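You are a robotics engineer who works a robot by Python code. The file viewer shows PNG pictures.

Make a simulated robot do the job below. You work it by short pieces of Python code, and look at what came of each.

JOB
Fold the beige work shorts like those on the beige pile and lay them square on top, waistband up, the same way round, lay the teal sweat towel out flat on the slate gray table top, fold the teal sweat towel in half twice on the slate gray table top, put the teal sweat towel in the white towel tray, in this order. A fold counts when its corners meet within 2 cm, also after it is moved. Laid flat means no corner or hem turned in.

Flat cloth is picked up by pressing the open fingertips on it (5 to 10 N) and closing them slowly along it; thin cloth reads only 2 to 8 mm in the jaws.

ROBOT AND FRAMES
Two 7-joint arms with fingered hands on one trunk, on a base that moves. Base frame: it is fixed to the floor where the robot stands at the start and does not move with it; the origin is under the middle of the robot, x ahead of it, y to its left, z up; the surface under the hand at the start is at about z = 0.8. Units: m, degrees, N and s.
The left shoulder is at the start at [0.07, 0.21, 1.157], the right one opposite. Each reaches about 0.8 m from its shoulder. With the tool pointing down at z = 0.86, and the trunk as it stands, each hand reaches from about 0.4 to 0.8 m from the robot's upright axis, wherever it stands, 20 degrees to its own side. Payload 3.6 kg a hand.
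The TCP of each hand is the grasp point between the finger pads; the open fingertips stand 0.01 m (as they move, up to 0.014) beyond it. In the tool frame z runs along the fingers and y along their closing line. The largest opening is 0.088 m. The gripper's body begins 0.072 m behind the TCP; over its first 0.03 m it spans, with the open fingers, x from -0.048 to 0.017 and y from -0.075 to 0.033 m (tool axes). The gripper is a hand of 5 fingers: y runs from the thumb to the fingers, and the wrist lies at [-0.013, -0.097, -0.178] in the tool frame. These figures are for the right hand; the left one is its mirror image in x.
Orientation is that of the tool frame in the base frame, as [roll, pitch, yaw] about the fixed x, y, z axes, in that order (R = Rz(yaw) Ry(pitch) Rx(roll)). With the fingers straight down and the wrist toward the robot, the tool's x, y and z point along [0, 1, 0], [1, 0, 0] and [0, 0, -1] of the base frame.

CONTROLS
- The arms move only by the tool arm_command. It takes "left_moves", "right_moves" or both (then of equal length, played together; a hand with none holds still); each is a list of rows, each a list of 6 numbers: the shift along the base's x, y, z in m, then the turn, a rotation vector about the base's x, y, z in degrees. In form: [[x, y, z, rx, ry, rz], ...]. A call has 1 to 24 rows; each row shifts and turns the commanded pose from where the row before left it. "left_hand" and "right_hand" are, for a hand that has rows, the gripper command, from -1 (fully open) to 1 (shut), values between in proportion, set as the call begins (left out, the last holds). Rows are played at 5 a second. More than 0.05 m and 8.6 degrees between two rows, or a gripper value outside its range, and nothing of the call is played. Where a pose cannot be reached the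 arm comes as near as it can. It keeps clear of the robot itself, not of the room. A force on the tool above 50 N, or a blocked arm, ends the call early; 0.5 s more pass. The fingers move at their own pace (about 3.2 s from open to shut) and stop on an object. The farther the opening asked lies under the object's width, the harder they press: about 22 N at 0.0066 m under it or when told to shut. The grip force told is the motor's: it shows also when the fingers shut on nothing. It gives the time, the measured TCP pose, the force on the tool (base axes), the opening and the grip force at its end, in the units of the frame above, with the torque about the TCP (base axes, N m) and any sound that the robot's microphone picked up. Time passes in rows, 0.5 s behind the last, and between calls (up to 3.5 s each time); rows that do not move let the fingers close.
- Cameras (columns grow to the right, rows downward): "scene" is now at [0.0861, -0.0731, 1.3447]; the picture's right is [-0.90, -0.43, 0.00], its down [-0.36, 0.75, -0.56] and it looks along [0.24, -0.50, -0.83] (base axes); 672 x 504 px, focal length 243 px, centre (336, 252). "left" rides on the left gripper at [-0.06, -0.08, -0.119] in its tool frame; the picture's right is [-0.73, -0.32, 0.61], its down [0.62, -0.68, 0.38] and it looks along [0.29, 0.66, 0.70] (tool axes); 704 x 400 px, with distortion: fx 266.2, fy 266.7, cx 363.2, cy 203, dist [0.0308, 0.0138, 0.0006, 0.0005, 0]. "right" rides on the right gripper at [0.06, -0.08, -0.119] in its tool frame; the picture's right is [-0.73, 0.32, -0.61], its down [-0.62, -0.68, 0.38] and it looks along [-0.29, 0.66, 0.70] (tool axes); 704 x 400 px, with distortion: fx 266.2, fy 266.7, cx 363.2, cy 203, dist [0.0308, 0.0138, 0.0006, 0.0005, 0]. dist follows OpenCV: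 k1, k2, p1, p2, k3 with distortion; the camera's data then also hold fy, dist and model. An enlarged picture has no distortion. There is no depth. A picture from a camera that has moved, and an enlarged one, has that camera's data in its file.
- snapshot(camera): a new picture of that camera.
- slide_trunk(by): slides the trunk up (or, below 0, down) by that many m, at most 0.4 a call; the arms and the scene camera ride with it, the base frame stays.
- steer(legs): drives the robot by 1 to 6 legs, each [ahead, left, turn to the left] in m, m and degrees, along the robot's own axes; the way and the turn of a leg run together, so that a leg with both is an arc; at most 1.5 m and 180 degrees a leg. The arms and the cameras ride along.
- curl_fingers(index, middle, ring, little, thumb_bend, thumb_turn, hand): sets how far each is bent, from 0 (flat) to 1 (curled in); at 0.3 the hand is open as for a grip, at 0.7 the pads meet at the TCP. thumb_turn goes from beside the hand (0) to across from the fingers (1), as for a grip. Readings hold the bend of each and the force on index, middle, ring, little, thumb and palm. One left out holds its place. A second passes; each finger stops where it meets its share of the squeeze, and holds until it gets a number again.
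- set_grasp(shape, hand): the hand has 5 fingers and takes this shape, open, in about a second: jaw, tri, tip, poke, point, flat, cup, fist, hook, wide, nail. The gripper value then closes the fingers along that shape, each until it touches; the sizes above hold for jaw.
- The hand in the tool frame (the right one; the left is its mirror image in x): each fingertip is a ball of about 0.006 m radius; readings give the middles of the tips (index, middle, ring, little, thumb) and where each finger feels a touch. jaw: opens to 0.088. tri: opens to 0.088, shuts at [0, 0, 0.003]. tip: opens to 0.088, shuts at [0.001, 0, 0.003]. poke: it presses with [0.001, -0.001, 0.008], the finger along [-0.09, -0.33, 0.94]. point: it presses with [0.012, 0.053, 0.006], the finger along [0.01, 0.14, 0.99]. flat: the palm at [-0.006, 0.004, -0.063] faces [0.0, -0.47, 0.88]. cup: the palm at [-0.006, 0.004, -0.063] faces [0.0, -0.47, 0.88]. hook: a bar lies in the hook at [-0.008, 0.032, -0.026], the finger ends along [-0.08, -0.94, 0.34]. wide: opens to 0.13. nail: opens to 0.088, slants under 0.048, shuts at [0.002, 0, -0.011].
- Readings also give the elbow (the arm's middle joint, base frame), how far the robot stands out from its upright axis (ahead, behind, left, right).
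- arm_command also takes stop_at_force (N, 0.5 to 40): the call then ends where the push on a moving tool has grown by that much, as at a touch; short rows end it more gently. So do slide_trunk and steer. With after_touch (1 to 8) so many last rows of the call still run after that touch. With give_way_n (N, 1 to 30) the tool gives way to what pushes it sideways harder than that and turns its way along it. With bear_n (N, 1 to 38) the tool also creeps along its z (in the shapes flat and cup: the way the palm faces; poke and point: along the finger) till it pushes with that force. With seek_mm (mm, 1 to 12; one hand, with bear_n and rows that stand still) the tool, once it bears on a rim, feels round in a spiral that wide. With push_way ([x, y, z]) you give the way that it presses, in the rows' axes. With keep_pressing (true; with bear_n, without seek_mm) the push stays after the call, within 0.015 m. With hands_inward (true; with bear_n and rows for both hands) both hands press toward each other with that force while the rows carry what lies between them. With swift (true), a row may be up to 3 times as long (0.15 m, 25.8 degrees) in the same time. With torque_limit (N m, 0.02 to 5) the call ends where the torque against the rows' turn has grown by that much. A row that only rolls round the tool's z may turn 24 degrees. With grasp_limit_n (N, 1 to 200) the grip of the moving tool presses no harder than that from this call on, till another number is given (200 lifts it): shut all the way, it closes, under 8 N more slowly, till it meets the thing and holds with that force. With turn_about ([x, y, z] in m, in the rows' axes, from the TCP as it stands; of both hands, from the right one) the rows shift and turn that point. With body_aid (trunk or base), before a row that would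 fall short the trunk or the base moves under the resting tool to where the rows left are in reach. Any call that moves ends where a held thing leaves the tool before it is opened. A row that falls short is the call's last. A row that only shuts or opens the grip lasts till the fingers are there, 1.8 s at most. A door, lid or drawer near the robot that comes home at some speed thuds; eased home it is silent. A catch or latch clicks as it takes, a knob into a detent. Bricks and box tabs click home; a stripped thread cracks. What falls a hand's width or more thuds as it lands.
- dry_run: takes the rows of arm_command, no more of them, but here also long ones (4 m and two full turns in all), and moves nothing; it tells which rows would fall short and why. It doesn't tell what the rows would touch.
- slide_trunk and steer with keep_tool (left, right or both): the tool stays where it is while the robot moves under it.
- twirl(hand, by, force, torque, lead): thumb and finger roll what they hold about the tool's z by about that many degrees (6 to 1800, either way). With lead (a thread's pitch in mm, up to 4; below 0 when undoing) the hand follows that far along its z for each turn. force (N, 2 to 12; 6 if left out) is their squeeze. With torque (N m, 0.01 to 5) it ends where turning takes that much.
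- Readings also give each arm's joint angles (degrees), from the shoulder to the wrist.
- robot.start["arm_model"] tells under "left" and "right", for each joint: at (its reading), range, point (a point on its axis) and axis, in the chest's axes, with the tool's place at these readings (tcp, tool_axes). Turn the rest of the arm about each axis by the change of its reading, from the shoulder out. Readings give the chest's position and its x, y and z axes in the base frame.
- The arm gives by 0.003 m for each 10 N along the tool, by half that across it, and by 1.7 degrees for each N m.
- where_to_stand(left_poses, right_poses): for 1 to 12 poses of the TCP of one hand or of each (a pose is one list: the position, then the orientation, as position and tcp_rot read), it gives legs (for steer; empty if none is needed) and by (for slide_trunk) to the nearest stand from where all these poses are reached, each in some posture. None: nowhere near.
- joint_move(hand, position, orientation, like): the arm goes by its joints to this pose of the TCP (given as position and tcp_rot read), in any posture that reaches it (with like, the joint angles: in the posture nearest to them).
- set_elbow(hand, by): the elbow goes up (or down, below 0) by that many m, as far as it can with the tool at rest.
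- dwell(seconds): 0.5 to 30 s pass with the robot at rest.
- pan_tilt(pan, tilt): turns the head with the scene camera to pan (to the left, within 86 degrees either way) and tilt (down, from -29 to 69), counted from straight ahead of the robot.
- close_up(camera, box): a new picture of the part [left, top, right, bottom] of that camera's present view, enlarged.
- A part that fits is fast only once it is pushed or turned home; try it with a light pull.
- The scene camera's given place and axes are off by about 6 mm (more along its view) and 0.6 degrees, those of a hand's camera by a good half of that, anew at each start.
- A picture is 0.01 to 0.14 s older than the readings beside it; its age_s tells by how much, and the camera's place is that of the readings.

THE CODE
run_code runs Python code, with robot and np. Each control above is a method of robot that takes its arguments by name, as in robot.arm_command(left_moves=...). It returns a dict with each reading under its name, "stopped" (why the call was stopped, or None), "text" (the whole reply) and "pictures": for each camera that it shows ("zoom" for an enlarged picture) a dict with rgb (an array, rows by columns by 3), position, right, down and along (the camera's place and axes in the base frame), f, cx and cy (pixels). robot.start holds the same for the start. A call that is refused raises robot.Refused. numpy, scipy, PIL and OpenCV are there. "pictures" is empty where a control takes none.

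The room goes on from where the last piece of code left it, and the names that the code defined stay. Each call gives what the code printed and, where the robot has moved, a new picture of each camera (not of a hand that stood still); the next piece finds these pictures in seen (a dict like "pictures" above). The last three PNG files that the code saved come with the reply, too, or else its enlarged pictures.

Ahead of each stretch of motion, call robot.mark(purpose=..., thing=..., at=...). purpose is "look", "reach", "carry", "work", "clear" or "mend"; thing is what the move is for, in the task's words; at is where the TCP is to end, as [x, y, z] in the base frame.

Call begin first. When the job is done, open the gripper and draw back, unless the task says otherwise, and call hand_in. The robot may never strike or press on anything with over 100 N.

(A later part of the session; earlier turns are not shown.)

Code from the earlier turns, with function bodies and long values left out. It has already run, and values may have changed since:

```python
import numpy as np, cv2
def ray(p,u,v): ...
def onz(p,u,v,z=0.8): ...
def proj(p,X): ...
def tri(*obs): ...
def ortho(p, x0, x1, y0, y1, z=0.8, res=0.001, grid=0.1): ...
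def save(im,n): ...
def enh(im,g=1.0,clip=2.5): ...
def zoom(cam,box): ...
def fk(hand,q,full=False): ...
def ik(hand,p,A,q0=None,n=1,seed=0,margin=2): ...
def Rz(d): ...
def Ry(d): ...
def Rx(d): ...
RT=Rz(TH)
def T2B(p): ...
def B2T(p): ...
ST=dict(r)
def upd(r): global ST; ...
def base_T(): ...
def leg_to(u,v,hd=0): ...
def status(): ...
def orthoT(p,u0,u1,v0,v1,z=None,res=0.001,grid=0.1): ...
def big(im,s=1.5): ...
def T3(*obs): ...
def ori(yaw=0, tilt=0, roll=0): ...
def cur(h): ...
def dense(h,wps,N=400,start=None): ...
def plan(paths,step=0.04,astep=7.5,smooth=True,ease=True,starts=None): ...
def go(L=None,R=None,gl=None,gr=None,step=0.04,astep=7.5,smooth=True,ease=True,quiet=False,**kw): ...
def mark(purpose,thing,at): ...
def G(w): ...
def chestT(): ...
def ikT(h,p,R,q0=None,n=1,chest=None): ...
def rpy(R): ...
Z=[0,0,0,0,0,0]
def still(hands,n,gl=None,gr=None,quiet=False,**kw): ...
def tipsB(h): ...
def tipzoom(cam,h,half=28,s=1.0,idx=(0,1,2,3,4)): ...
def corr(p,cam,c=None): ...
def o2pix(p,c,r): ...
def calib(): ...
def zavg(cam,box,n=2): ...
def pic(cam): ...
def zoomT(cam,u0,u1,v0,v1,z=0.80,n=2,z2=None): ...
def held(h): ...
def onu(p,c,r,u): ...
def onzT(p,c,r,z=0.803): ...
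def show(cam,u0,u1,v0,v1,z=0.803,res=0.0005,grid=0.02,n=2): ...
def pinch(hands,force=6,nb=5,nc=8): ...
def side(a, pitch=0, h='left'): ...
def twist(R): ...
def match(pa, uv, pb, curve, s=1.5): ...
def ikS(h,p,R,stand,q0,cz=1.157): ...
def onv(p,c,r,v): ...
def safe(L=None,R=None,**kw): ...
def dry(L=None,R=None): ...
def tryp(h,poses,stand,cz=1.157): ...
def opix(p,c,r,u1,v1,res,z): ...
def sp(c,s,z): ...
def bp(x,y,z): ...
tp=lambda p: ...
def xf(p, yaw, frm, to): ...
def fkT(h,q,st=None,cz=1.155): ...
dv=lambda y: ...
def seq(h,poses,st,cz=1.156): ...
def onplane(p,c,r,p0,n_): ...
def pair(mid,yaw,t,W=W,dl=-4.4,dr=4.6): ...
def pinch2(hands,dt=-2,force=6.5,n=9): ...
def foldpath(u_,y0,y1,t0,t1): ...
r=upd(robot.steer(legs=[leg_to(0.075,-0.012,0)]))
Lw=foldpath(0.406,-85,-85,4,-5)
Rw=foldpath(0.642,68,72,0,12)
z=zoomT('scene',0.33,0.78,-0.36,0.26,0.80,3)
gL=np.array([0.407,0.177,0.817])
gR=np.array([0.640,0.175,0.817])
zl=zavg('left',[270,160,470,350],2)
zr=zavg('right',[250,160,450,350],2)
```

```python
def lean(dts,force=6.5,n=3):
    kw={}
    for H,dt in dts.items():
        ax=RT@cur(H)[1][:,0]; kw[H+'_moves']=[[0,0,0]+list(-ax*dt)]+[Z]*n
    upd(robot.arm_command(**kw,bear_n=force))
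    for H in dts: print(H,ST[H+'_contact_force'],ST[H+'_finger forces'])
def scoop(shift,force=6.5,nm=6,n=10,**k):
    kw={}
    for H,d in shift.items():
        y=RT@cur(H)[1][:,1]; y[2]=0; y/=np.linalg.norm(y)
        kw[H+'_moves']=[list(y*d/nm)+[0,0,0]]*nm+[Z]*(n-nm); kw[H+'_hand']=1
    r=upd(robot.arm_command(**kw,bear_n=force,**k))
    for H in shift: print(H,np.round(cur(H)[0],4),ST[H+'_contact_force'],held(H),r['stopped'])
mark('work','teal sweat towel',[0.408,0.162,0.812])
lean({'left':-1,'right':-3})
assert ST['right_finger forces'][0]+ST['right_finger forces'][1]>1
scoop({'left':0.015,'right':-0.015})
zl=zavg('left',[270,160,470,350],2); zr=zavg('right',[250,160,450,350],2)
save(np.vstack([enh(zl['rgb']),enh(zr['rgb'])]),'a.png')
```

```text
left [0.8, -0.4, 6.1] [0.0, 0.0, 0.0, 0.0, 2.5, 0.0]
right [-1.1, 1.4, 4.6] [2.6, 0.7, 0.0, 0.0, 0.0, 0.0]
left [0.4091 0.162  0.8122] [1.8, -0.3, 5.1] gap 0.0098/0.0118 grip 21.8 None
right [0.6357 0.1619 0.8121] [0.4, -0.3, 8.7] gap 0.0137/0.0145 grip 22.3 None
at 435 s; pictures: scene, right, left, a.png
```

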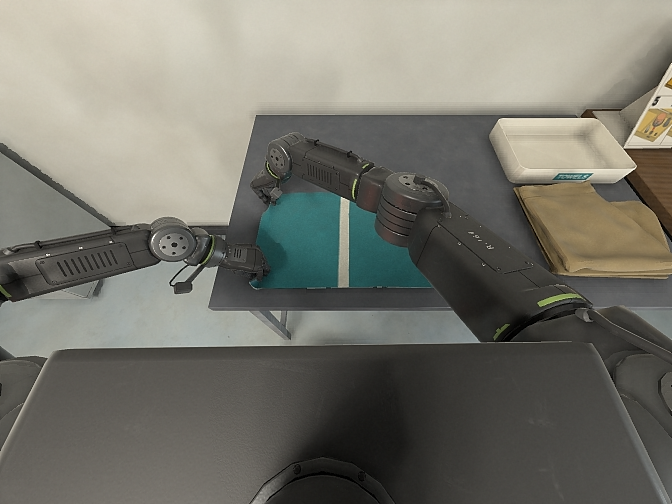

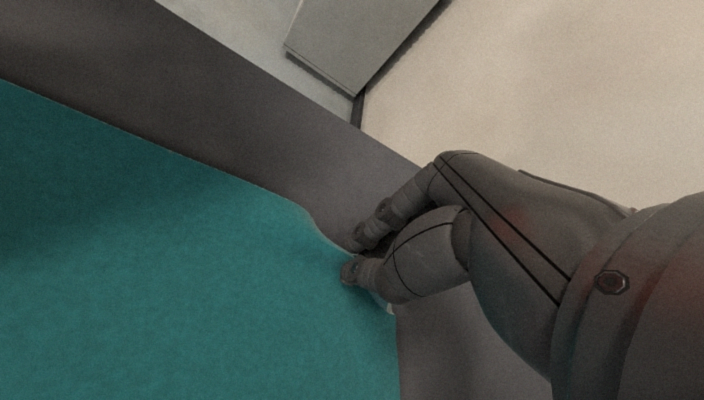

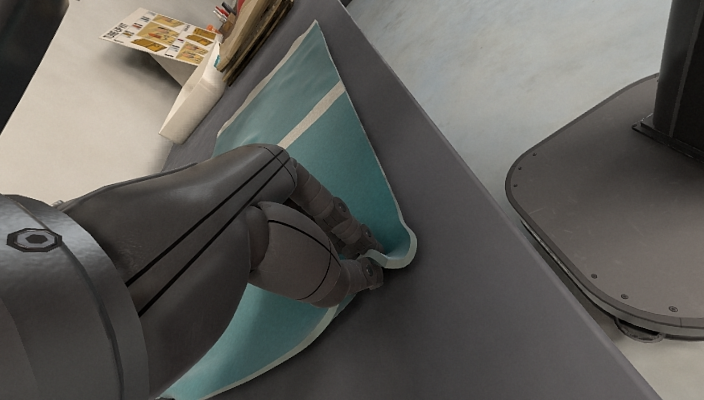

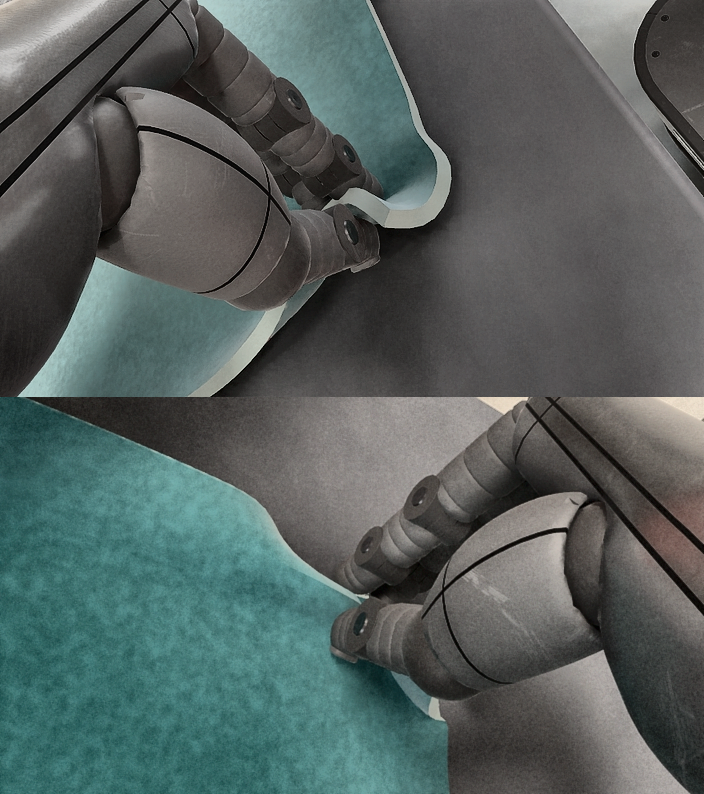

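```python
pl0,Rl0=cur('left'); pr0,Rr0=cur('right')
mark('work','teal sweat towel',[0.41,-0.28,0.823])
safe([list(pl0+[0,-0.002,0.018]),list(pl0+[0,-0.03,0.06])],[list(pr0+[0,-0.002,0.018]),list(pr0+[0,-0.03,0.06])],step=0.015)
print(held('left'),held('right'))
zr=zavg('right',[290,200,430,350],3); save(big(enh(zr['rgb']),2),'a.png')
zl=zavg('left',[280,170,450,340],3); save(big(enh(zl['rgb']),2),'b.png')
z1=zoomT('scene',0.58,0.70,0.08,0.19,0.83,4,0.90); save(big(enh(z1['rgb']),2),'c.png')
```

```text
every row is in reach
["left joints allow a turn about the tool's z of: [210.0, -30.0]", "right joints allow a turn about the tool's z of: [90.0, -30.0]"]
t 436.5 base T [ 0.077 -0.019 -0.156] chest z 1.1542 stopped None
  left T [0.4085 0.1326 0.8703] rot [176.8, 0.0, -12.6] F [0.4, 0.1, 0.0] w 0.0 g 21.8 ff [0.0, 0.1, 0.0, 0.0, 0.1, 0.0] q [69.4, 72.1, -92.0, 133.1, 91.4, -42.9, -33.7]
  right T [0.6357 0.1314 0.8694] rot [-177.1, 0.1, 143.4] F [-0.2, 0.7, -0.6] w 0.0 g 22.1 ff [0.0, 0.0, 0.0, 0.0, 0.0, 0.1] q [75.5, -1.0, -85.5, 58.1, 82.8, -52.9, -14.1]
gap 0.0090/0.0115 grip 21.8 gap 0.0121/0.0124 grip 22.1
at 437 s; pictures: scene, right, left, a.png, b.png, c.png
```

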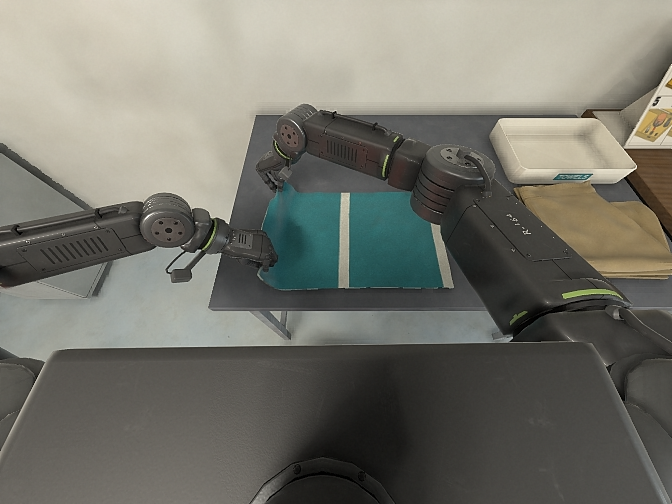

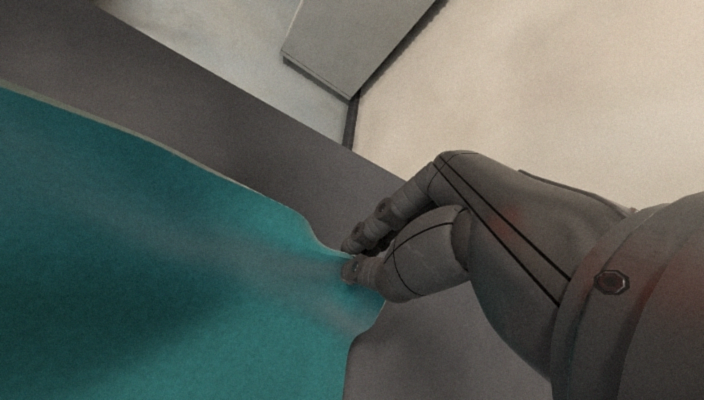

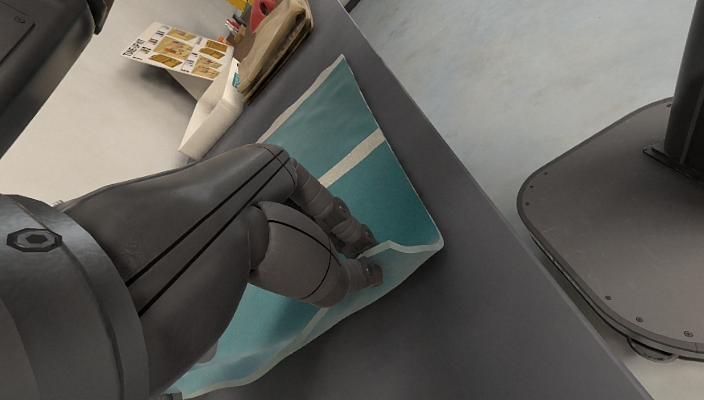

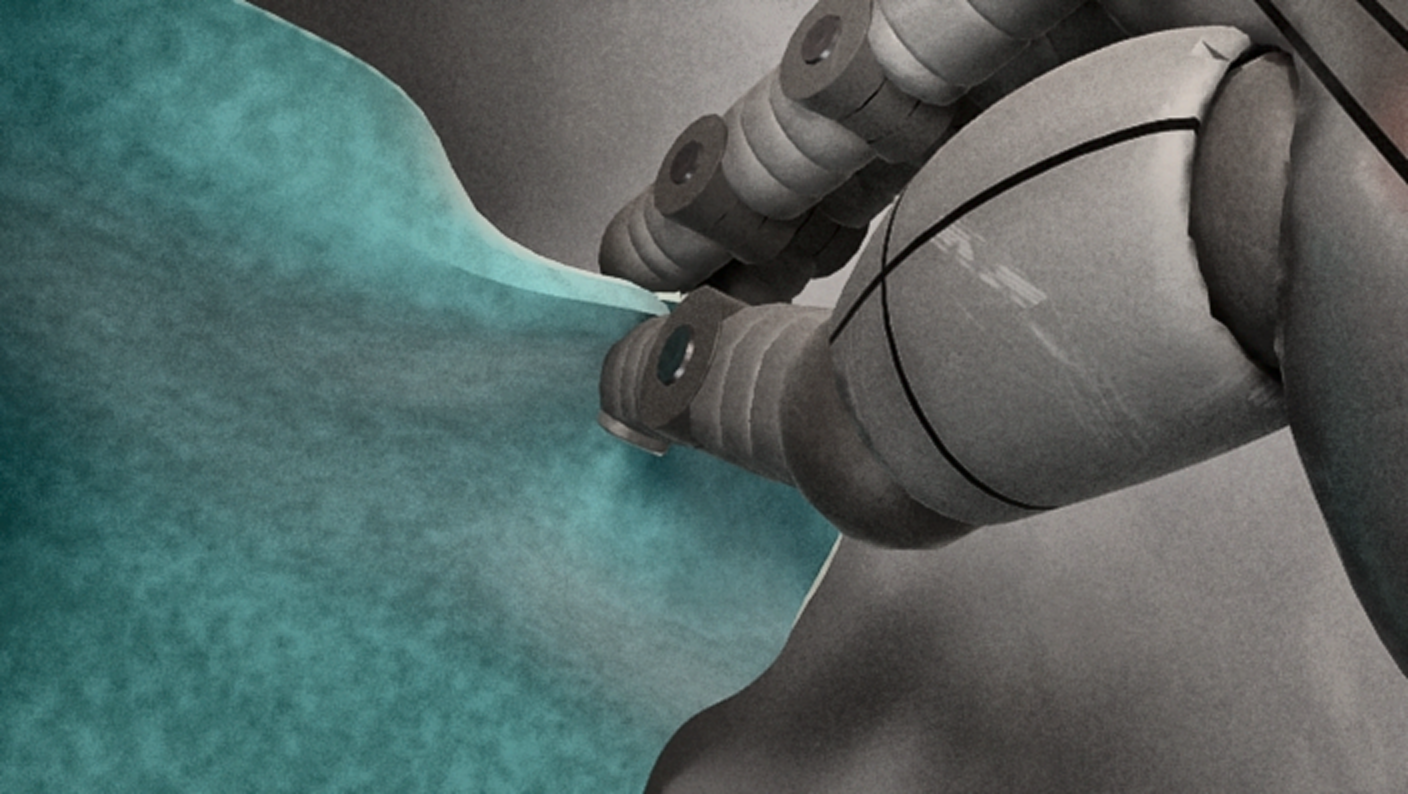

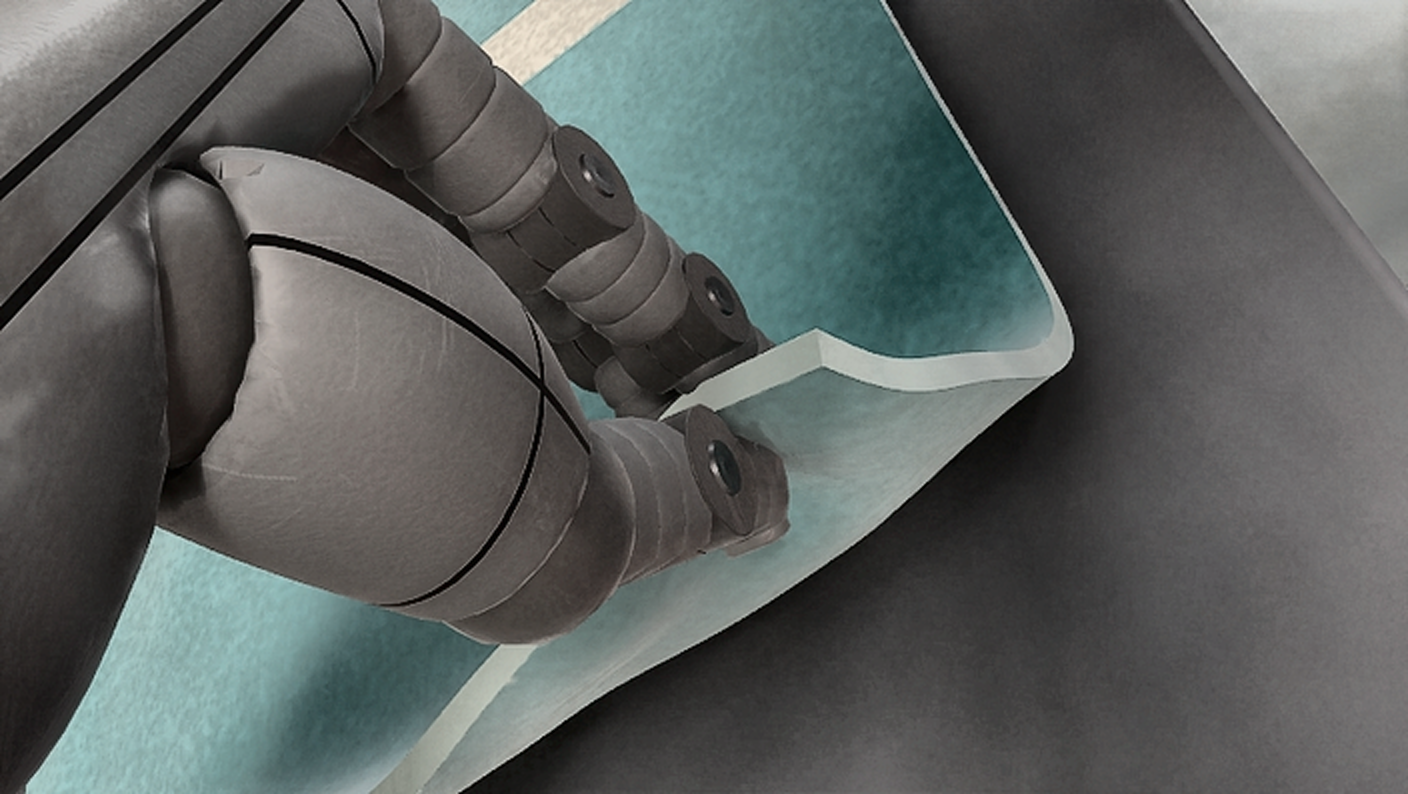

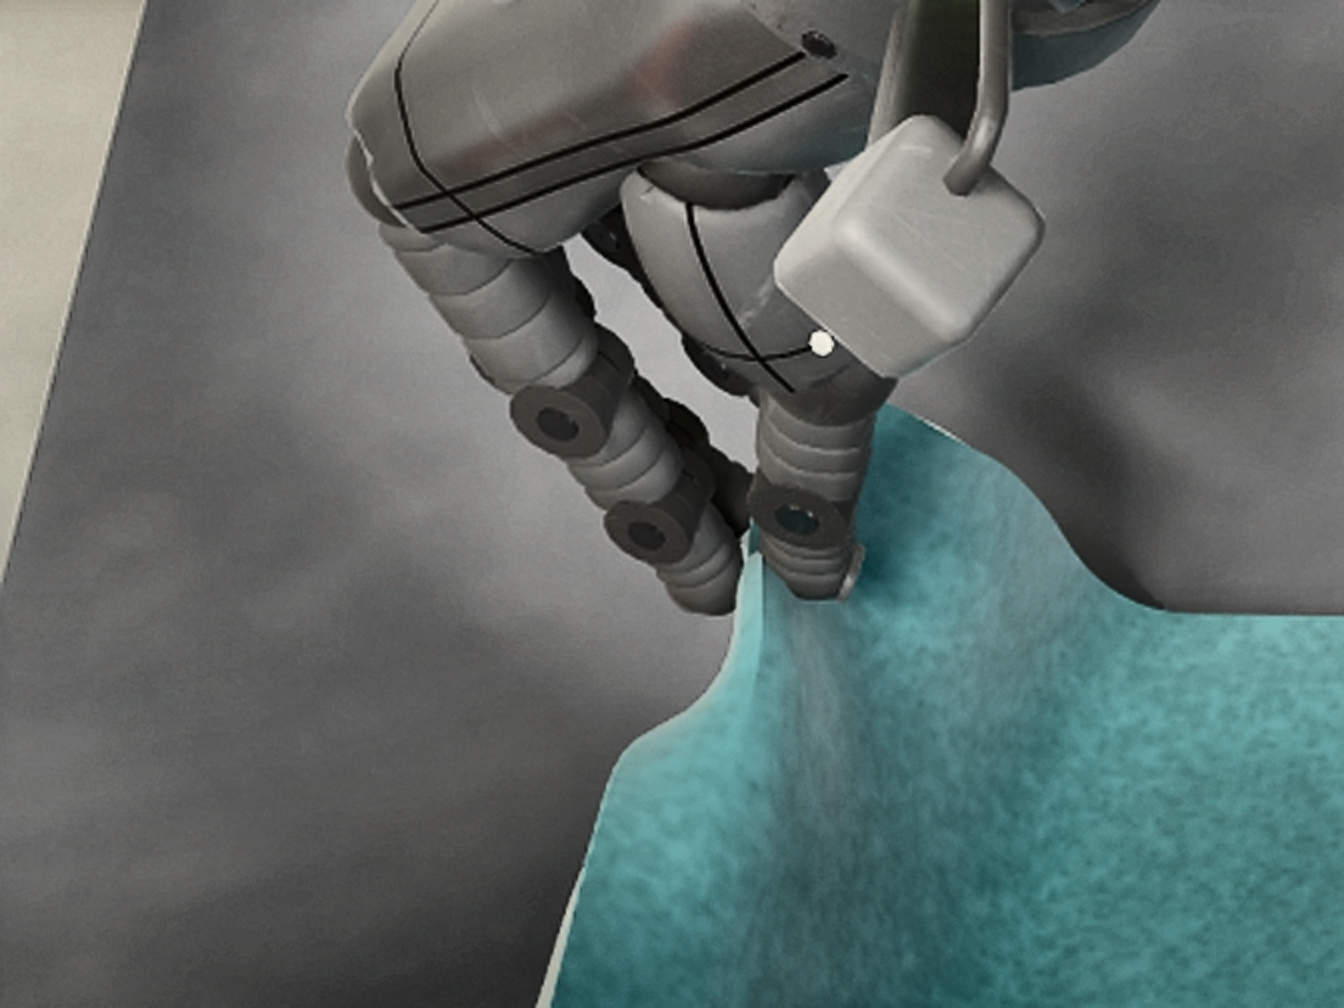

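```python
prof=[(0.06,0.935),(-0.01,0.983),(-0.07,0.998),(-0.13,0.975),(-0.19,0.92),(-0.235,0.873)]
Lw=[([0.409+0.0007*i,v_+0.001*i,z_],ori(-86,2-1.6*i)) for i,(v_,z_) in enumerate(prof)]
Rw=[([0.636+0.0007*i,v_-0.001*i,z_],ori(71+1.5*i,-1+2.6*i)) for i,(v_,z_) in enumerate(prof)]
safe(Lw,Rw,step=0.024); print(held('left'),held('right'))
z=zoomT('scene',0.33,0.78,-0.38,0.05,0.80,3)
save(orthoT(z,0.33,0.78,-0.38,0.05,0.803,0.0005,0.02),'a.png')
```

```text
every row is in reach
["left joints allow a turn about the tool's z of: [70.0, -60.0]", "right joints allow a turn about the tool's z of: [200.0, -20.0]"]
t 442.0 base T [ 0.077 -0.019 -0.156] chest z 1.155 stopped None
  left T [ 0.4124 -0.2307  0.8728] rot [-174.1, -0.1, -13.0] F [-0.1, 0.1, 0.6] w 0.0 g 22.1 ff [0.0, 0.0, 0.0, 0.0, 0.0, 0.1] q [74.7, -4.7, -93.3, 93.9, 66.6, -58.8, 15.2]
  right T [ 0.6396 -0.2401  0.8731] rot [168.3, 0.0, 151.4] F [-0.1, 0.9, 0.4] w 0.0 g 22.1 ff [0.1, 0.0, 0.0, 0.0, 0.1, 0.0] q [59.8, 49.4, -63.6, 72.9, 116.0, -64.6, -70.6]
gap 0.0090/0.0115 grip 22.1 gap 0.0119/0.0122 grip 22.1
at 442 s; pictures: scene, right, left, a.png
```

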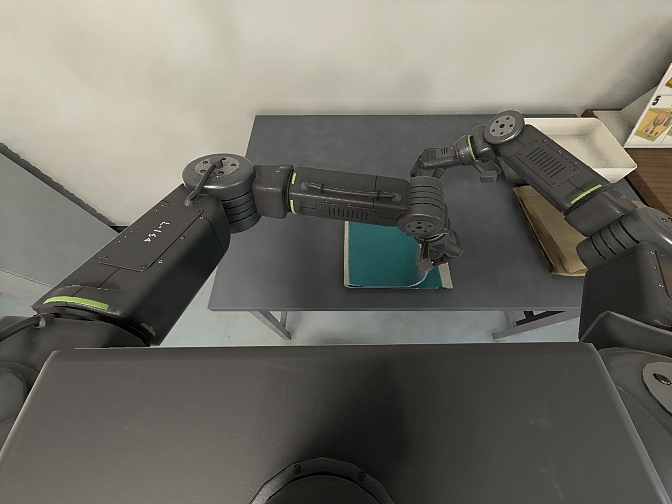

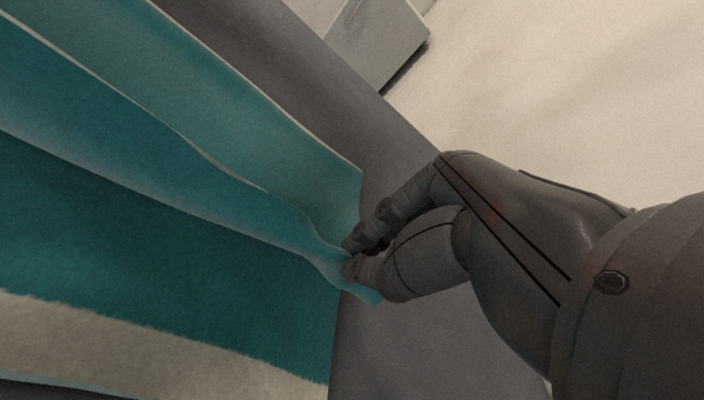

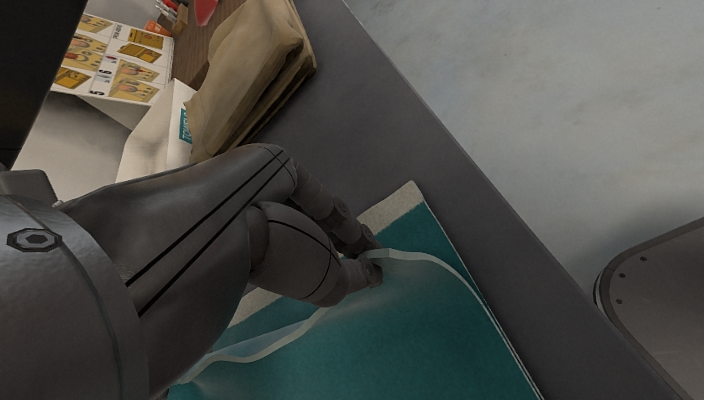

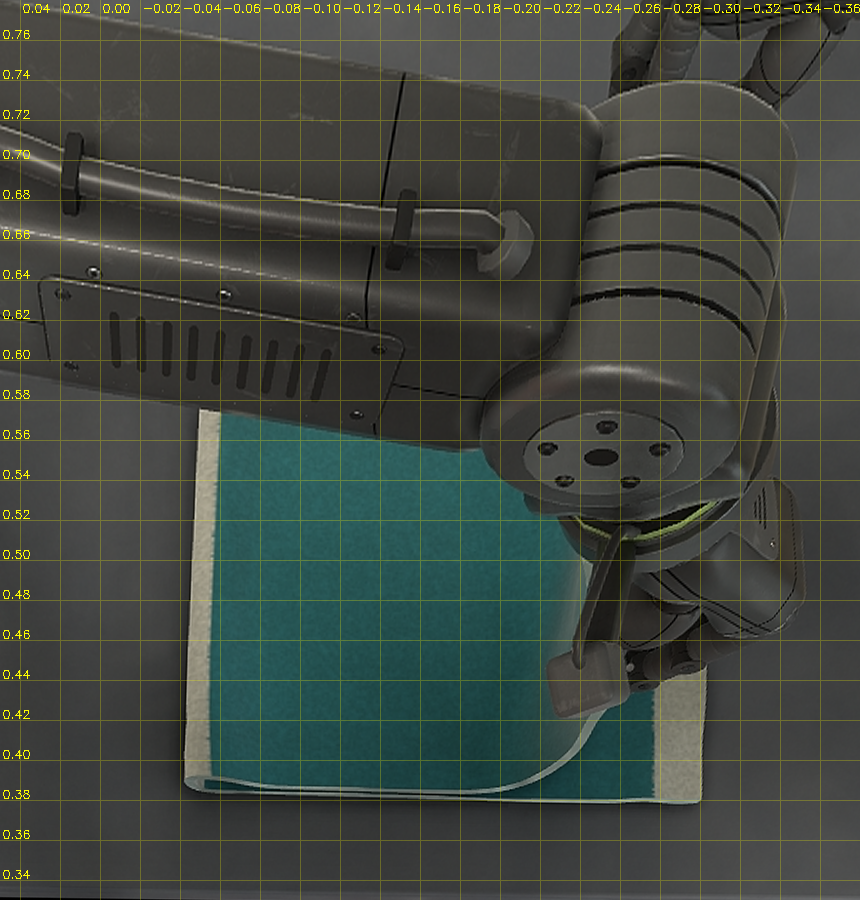

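```python
pl0,Rl0=cur('left'); pr0,Rr0=cur('right')
safe([list(pl0+[-0.001,0.004,0.035]),list(pl0+[-0.002,-0.008,0.05])],[list(pr0+[-0.001,0.004,0.035]),list(pr0+[-0.002,-0.008,0.05])],step=0.012)
z=zoomT('scene',0.33,0.78,-0.38,0.05,0.80,3)
save(orthoT(z,0.33,0.78,-0.38,0.05,0.803,0.0005,0.02),'a.png')
pr=pic('right'); save(orthoT(pr,0.45,0.75,-0.36,0.0,0.803,0.0005,0.02),'b.png')
```

```text
every row is in reach
["left joints allow a turn about the tool's z of: [70.0, -60.0]", "right joints allow a turn about the tool's z of: [190.0, -20.0]"]
t 443.6 base T [ 0.077 -0.019 -0.156] chest z 1.1539 stopped None
  left T [ 0.4107 -0.2386  0.9231] rot [-173.6, -0.1, -13.0] F [0.0, 0.4, -0.2] w 0.0 g 21.8 ff [0.0, 0.0, 0.1, 0.0, 0.1, 0.0] q [79.4, -6.6, -88.4, 94.4, 71.4, -64.0, 15.9]
  right T [ 0.6375 -0.2489  0.9227] rot [167.9, -0.2, 151.7] F [0.0, 1.5, -0.1] w 0.0 g 21.6 ff [0.0, 0.1, 0.0, 0.0, 0.1, 0.1] q [65.1, 52.3, -64.2, 75.9, 118.2, -68.1, -66.9]
at 444 s; pictures: scene, right, left, a.png, b.png
```

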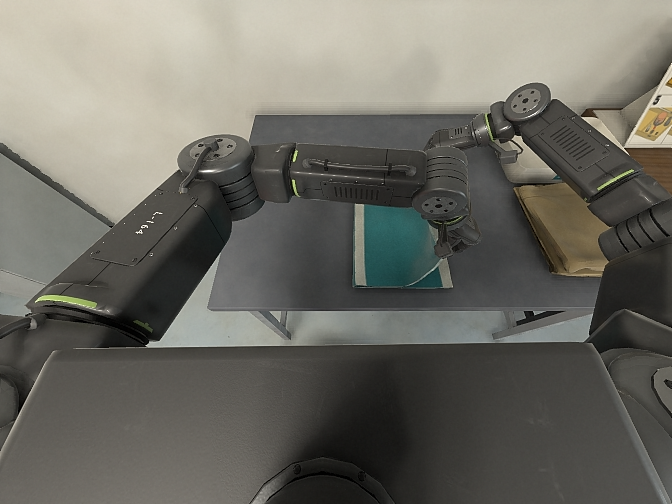

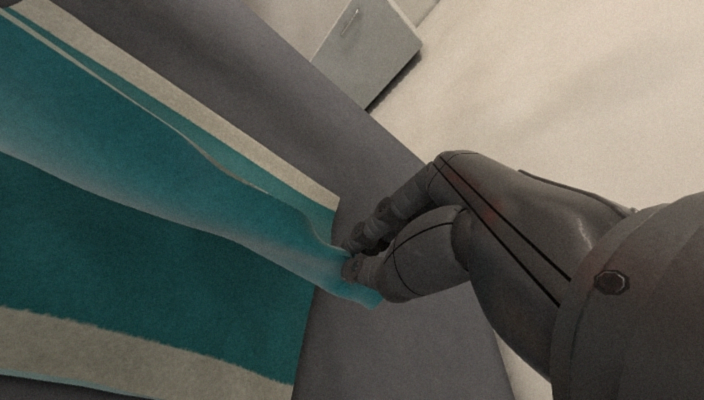

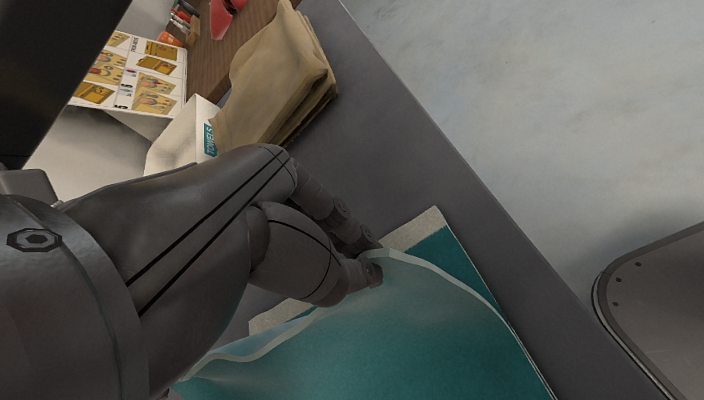

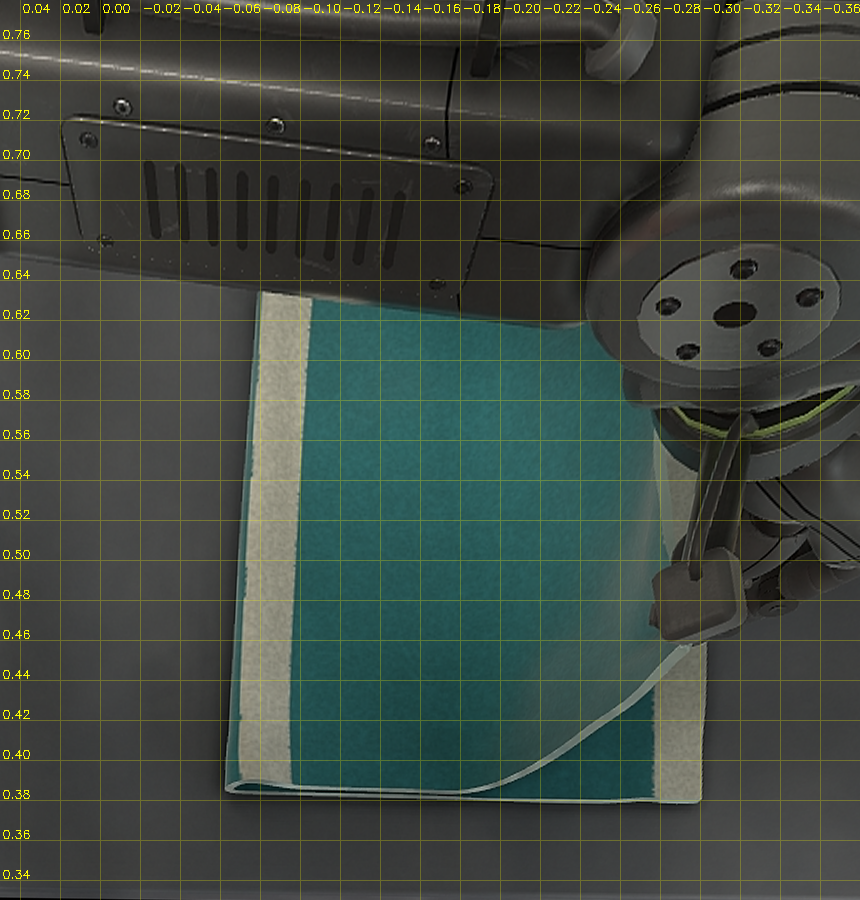

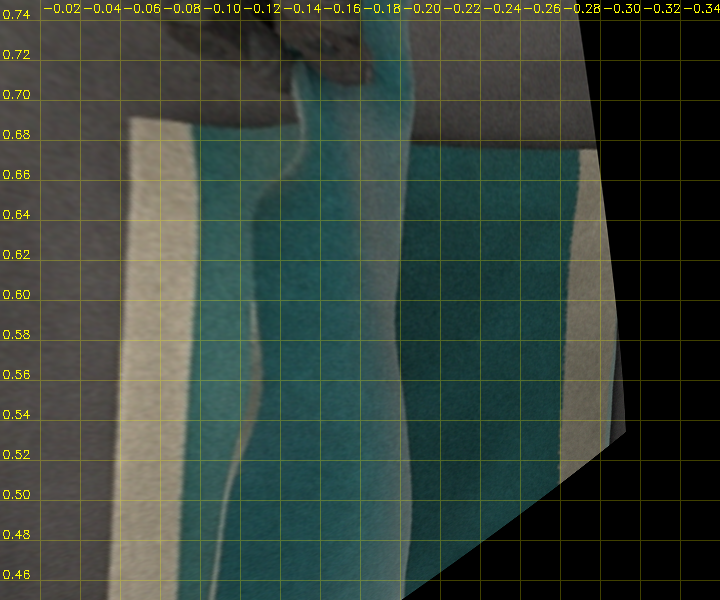

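```python
mark('mend','teal sweat towel',[0.411,-0.22,0.922])
prof=[(-0.19,0.96),(-0.135,0.987),(-0.18,0.955),(-0.219,0.922)]
safe([[0.411,v_,z_] for v_,z_ in prof[:2]],[[0.6375,v_-0.005,z_] for v_,z_ in prof[:2]],step=0.022,quiet=True)
safe([[0.411,v_,z_] for v_,z_ in prof[2:]],[[0.6375,v_-0.005,z_] for v_,z_ in prof[2:]],step=0.016)
z=zoomT('scene',0.33,0.78,-0.38,0.05,0.80,3)
save(orthoT(z,0.33,0.78,-0.38,0.05,0.808,0.0005,0.02),'a.png')
pr=pic('right'); save(orthoT(pr,0.45,0.75,-0.36,0.0,0.808,0.0005,0.02),'b.png')
```

```text
every row is in reach
["left joints allow a turn about the tool's z of: [90.0, -90.0]", "right joints allow a turn about the tool's z of: [180.0, -30.0]"]
every row is in reach
["left joints allow a turn about the tool's z of: [70.0, -70.0]", "right joints allow a turn about the tool's z of: [190.0, -20.0]"]
t 448.7 base T [ 0.077 -0.019 -0.156] chest z 1.1583 stopped None
  left T [ 0.4106 -0.2191  0.9219] rot [-173.5, -0.1, -13.1] F [0.1, 0.5, 0.0] w 0.0 g 22.4 ff [0.1, 0.1, 0.1, 0.1, 0.1, 0.0] q [81.3, -3.0, -91.1, 98.5, 72.3, -61.3, 17.4]
  right T [ 0.6374 -0.2247  0.922 ] rot [167.9, -0.2, 151.7] F [0.4, 0.7, -0.3] w 0.0 g 21.8 ff [0.0, 0.0, 0.0, 0.1, 0.0, 0.1] q [63.6, 50.4, -62.9, 78.0, 115.3, -66.2, -63.7]
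at 449 s; pictures: scene, right, left, a.png, b.png
```

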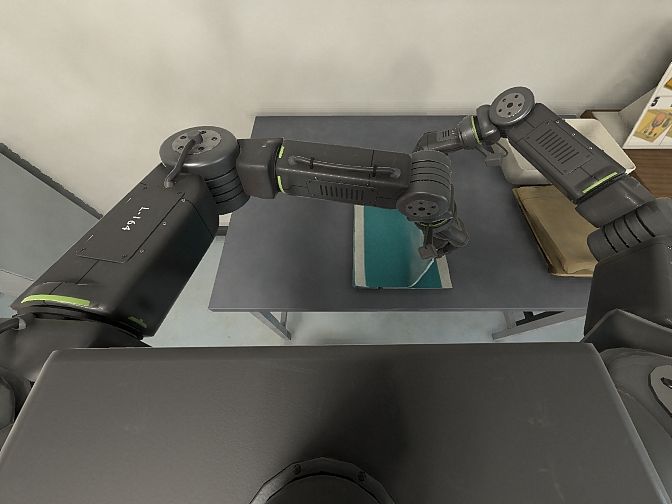

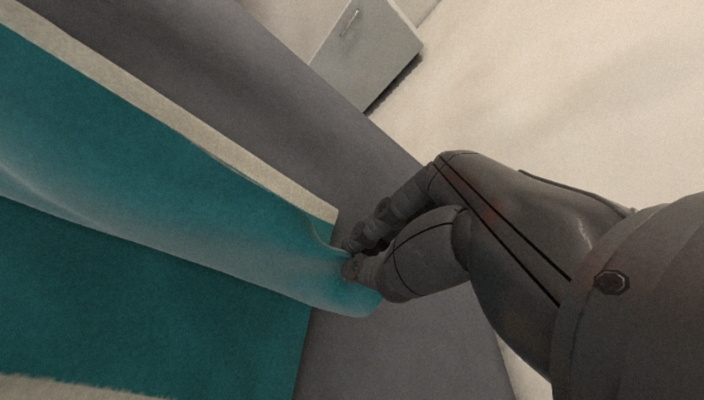

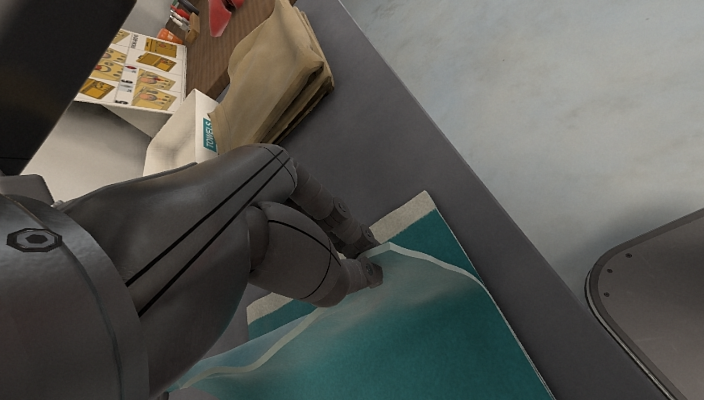

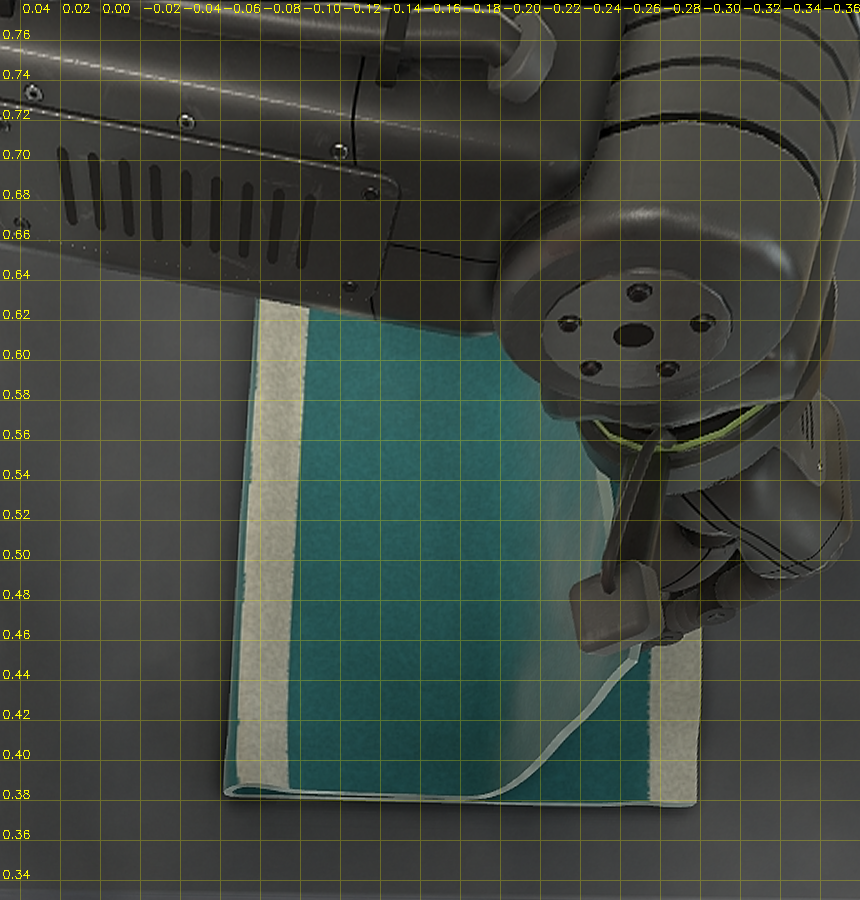

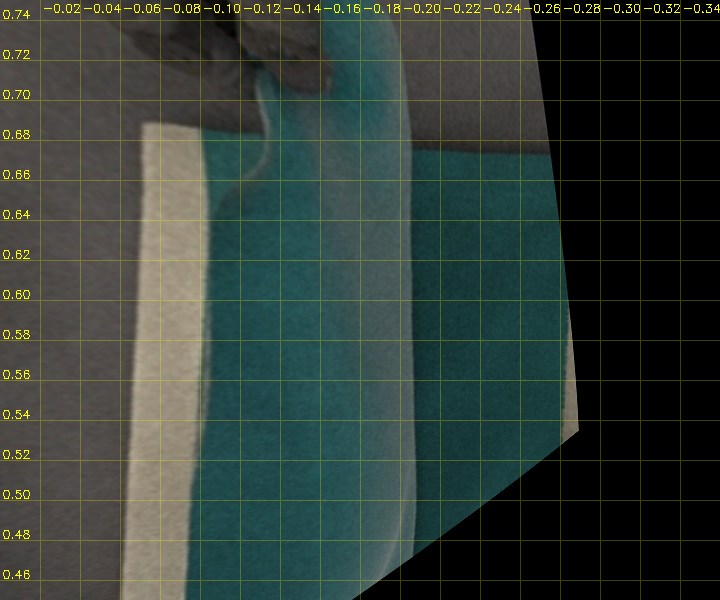

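```python
mark('mend','teal sweat towel',[0.411,-0.21,0.922])
prof=[(-0.16,0.975),(-0.095,1.022),(-0.05,1.038)]
safe([[0.411,v_,z_] for v_,z_ in prof],[[0.6375,v_-0.005,z_] for v_,z_ in prof],step=0.026,quiet=True)
prof=[(-0.075,1.0),(-0.13,0.972),(-0.175,0.938),(-0.205,0.92)]
safe([[0.411,v_,z_] for v_,z_ in prof],[[0.6375,v_-0.005,z_] for v_,z_ in prof],step=0.02)
def meas():
    global z,pr
    z=zoomT('scene',0.33,0.78,-0.38,0.05,0.80,3)
    save(orthoT(z,0.33,0.70,-0.36,0.0,0.807,0.0004,0.02),'a.png')
    pr=pic('right'); save(orthoT(pr,0.45,0.75,-0.36,0.0,0.807,0.0005,0.02),'b.png')
meas()
```

```text
every row is in reach
["left joints allow a turn about the tool's z of: [80.0, -130.0]", "right joints allow a turn about the tool's z of: [160.0, -40.0]"]
every row is in reach
["left joints allow a turn about the tool's z of: [80.0, -70.0]", "right joints allow a turn about the tool's z of: [190.0, -30.0]"]
t 455.2 base T [ 0.077 -0.019 -0.156] chest z 1.1545 stopped None
  left T [ 0.4103 -0.2059  0.9197] rot [-173.7, 0.3, -13.0] F [0.2, 0.4, 0.5] w 0.0 g 22.4 ff [0.0, 0.0, 0.0, 0.1, 0.0, 0.0] q [84.4, -0.6, -93.5, 101.2, 74.5, -58.3, 18.8]
  right T [ 0.6376 -0.211   0.9192] rot [167.9, -0.2, 151.7] F [0.0, 1.4, 0.3] w 0.0 g 22.2 ff [0.1, 0.0, 0.0, 0.1, 0.0, 0.0] q [64.9, 49.8, -65.1, 79.1, 115.4, -64.5, -62.2]
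at 455 s; pictures: scene, right, left, a.png, b.png
```

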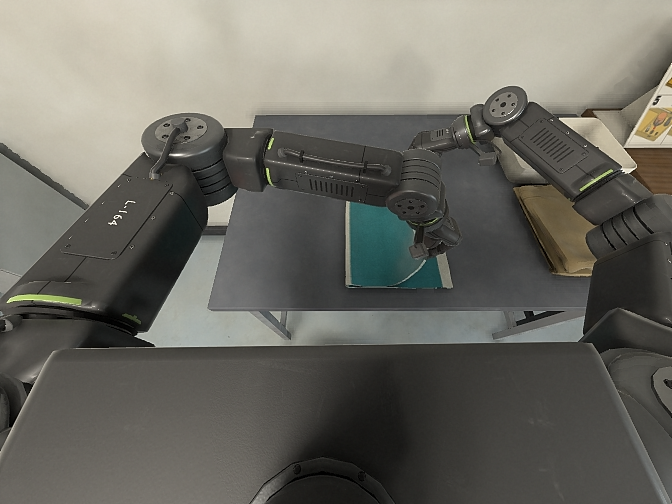

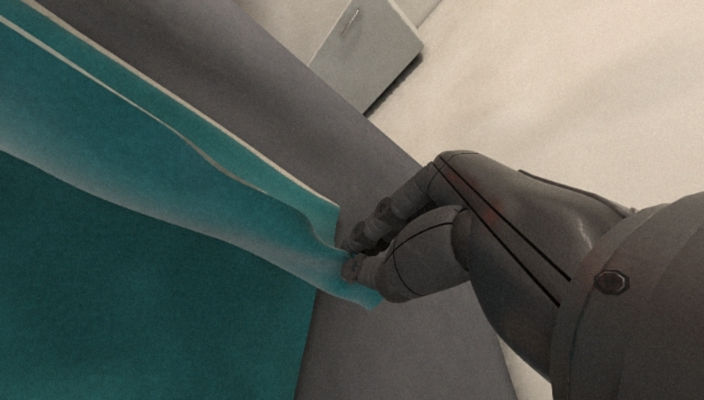

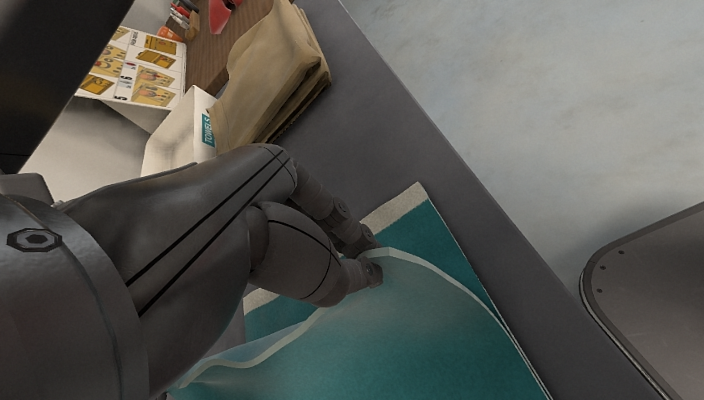

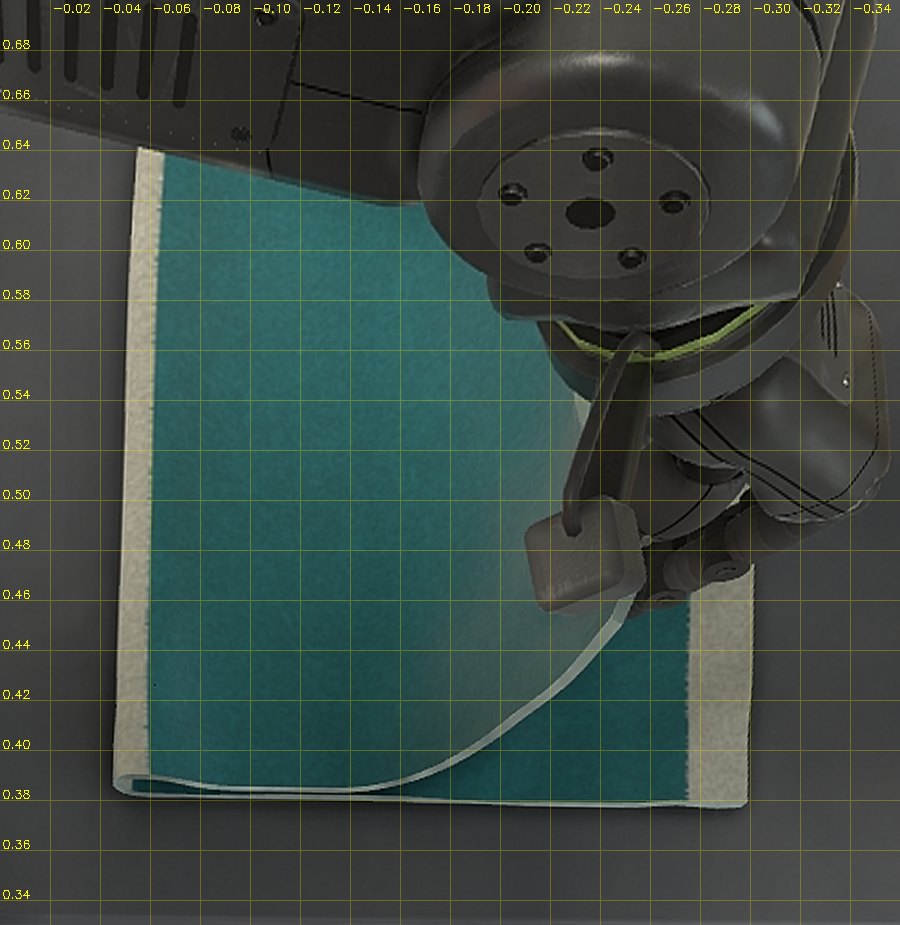

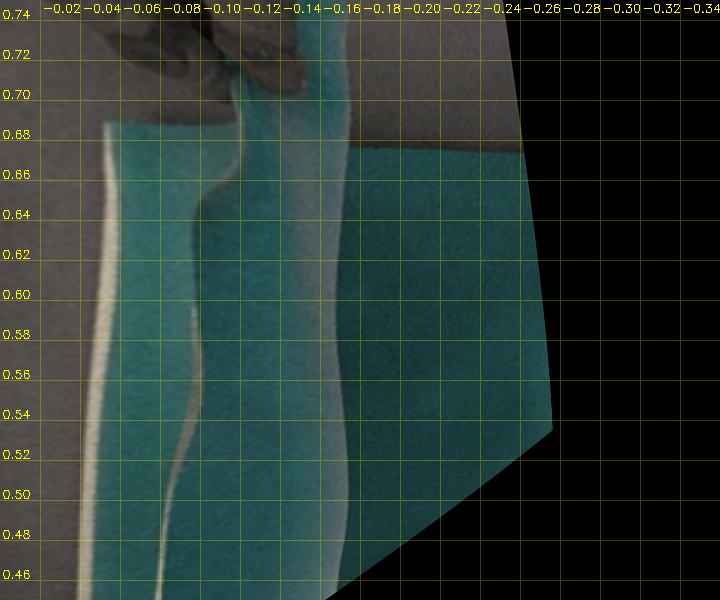

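```python
mark('work','teal sweat towel',[0.41,-0.276,0.823])
prof=[(-0.231,0.919),(-0.245,0.893),(-0.257,0.872),(-0.27,0.842),(-0.276,0.824)]
Lw=[([0.41,v_,z_],ori(-87,-6-1.5*i)) for i,(v_,z_) in enumerate(prof)]
Rw=[([0.638,v_-0.007,z_],ori(79+0.5*i,12+1.5*i)) for i,(v_,z_) in enumerate(prof)]
safe(Lw,Rw,step=0.012)
meas()
pl=pic('left'); zl=zavg('left',[280,150,480,340],3); zr=zavg('right',[250,160,450,370],3)
save(np.vstack([enh(zl['rgb']),enh(zr['rgb'])]),'c.png')
```

```text
every row is in reach
["left joints allow a turn about the tool's z of: [20.0, -40.0]", "right joints allow a turn about the tool's z of: [50.0, -10.0]"]
t 458.4 base T [ 0.077 -0.019 -0.156] chest z 1.154 stopped None
  left T [ 0.4107 -0.2759  0.8242] rot [-168.0, -0.2, -13.6] F [0.1, 0.4, 1.0] w 0.0 g 22.1 ff [0.0, 0.0, 0.0, 0.0, 0.2, 0.0] q [67.5, -17.5, -93.7, 74.3, 65.1, -62.5, 7.0]
  right T [ 0.6383 -0.2833  0.8247] rot [162.4, 0.0, 154.0] F [0.1, 1.1, 0.9] w 0.0 g 22.3 ff [0.1, 0.0, 0.0, 0.0, 0.1, 0.1] q [54.3, 46.1, -59.4, 56.3, 124.1, -71.8, -90.3]
at 458 s; pictures: scene, right, left, a.png, b.png, c.png
```

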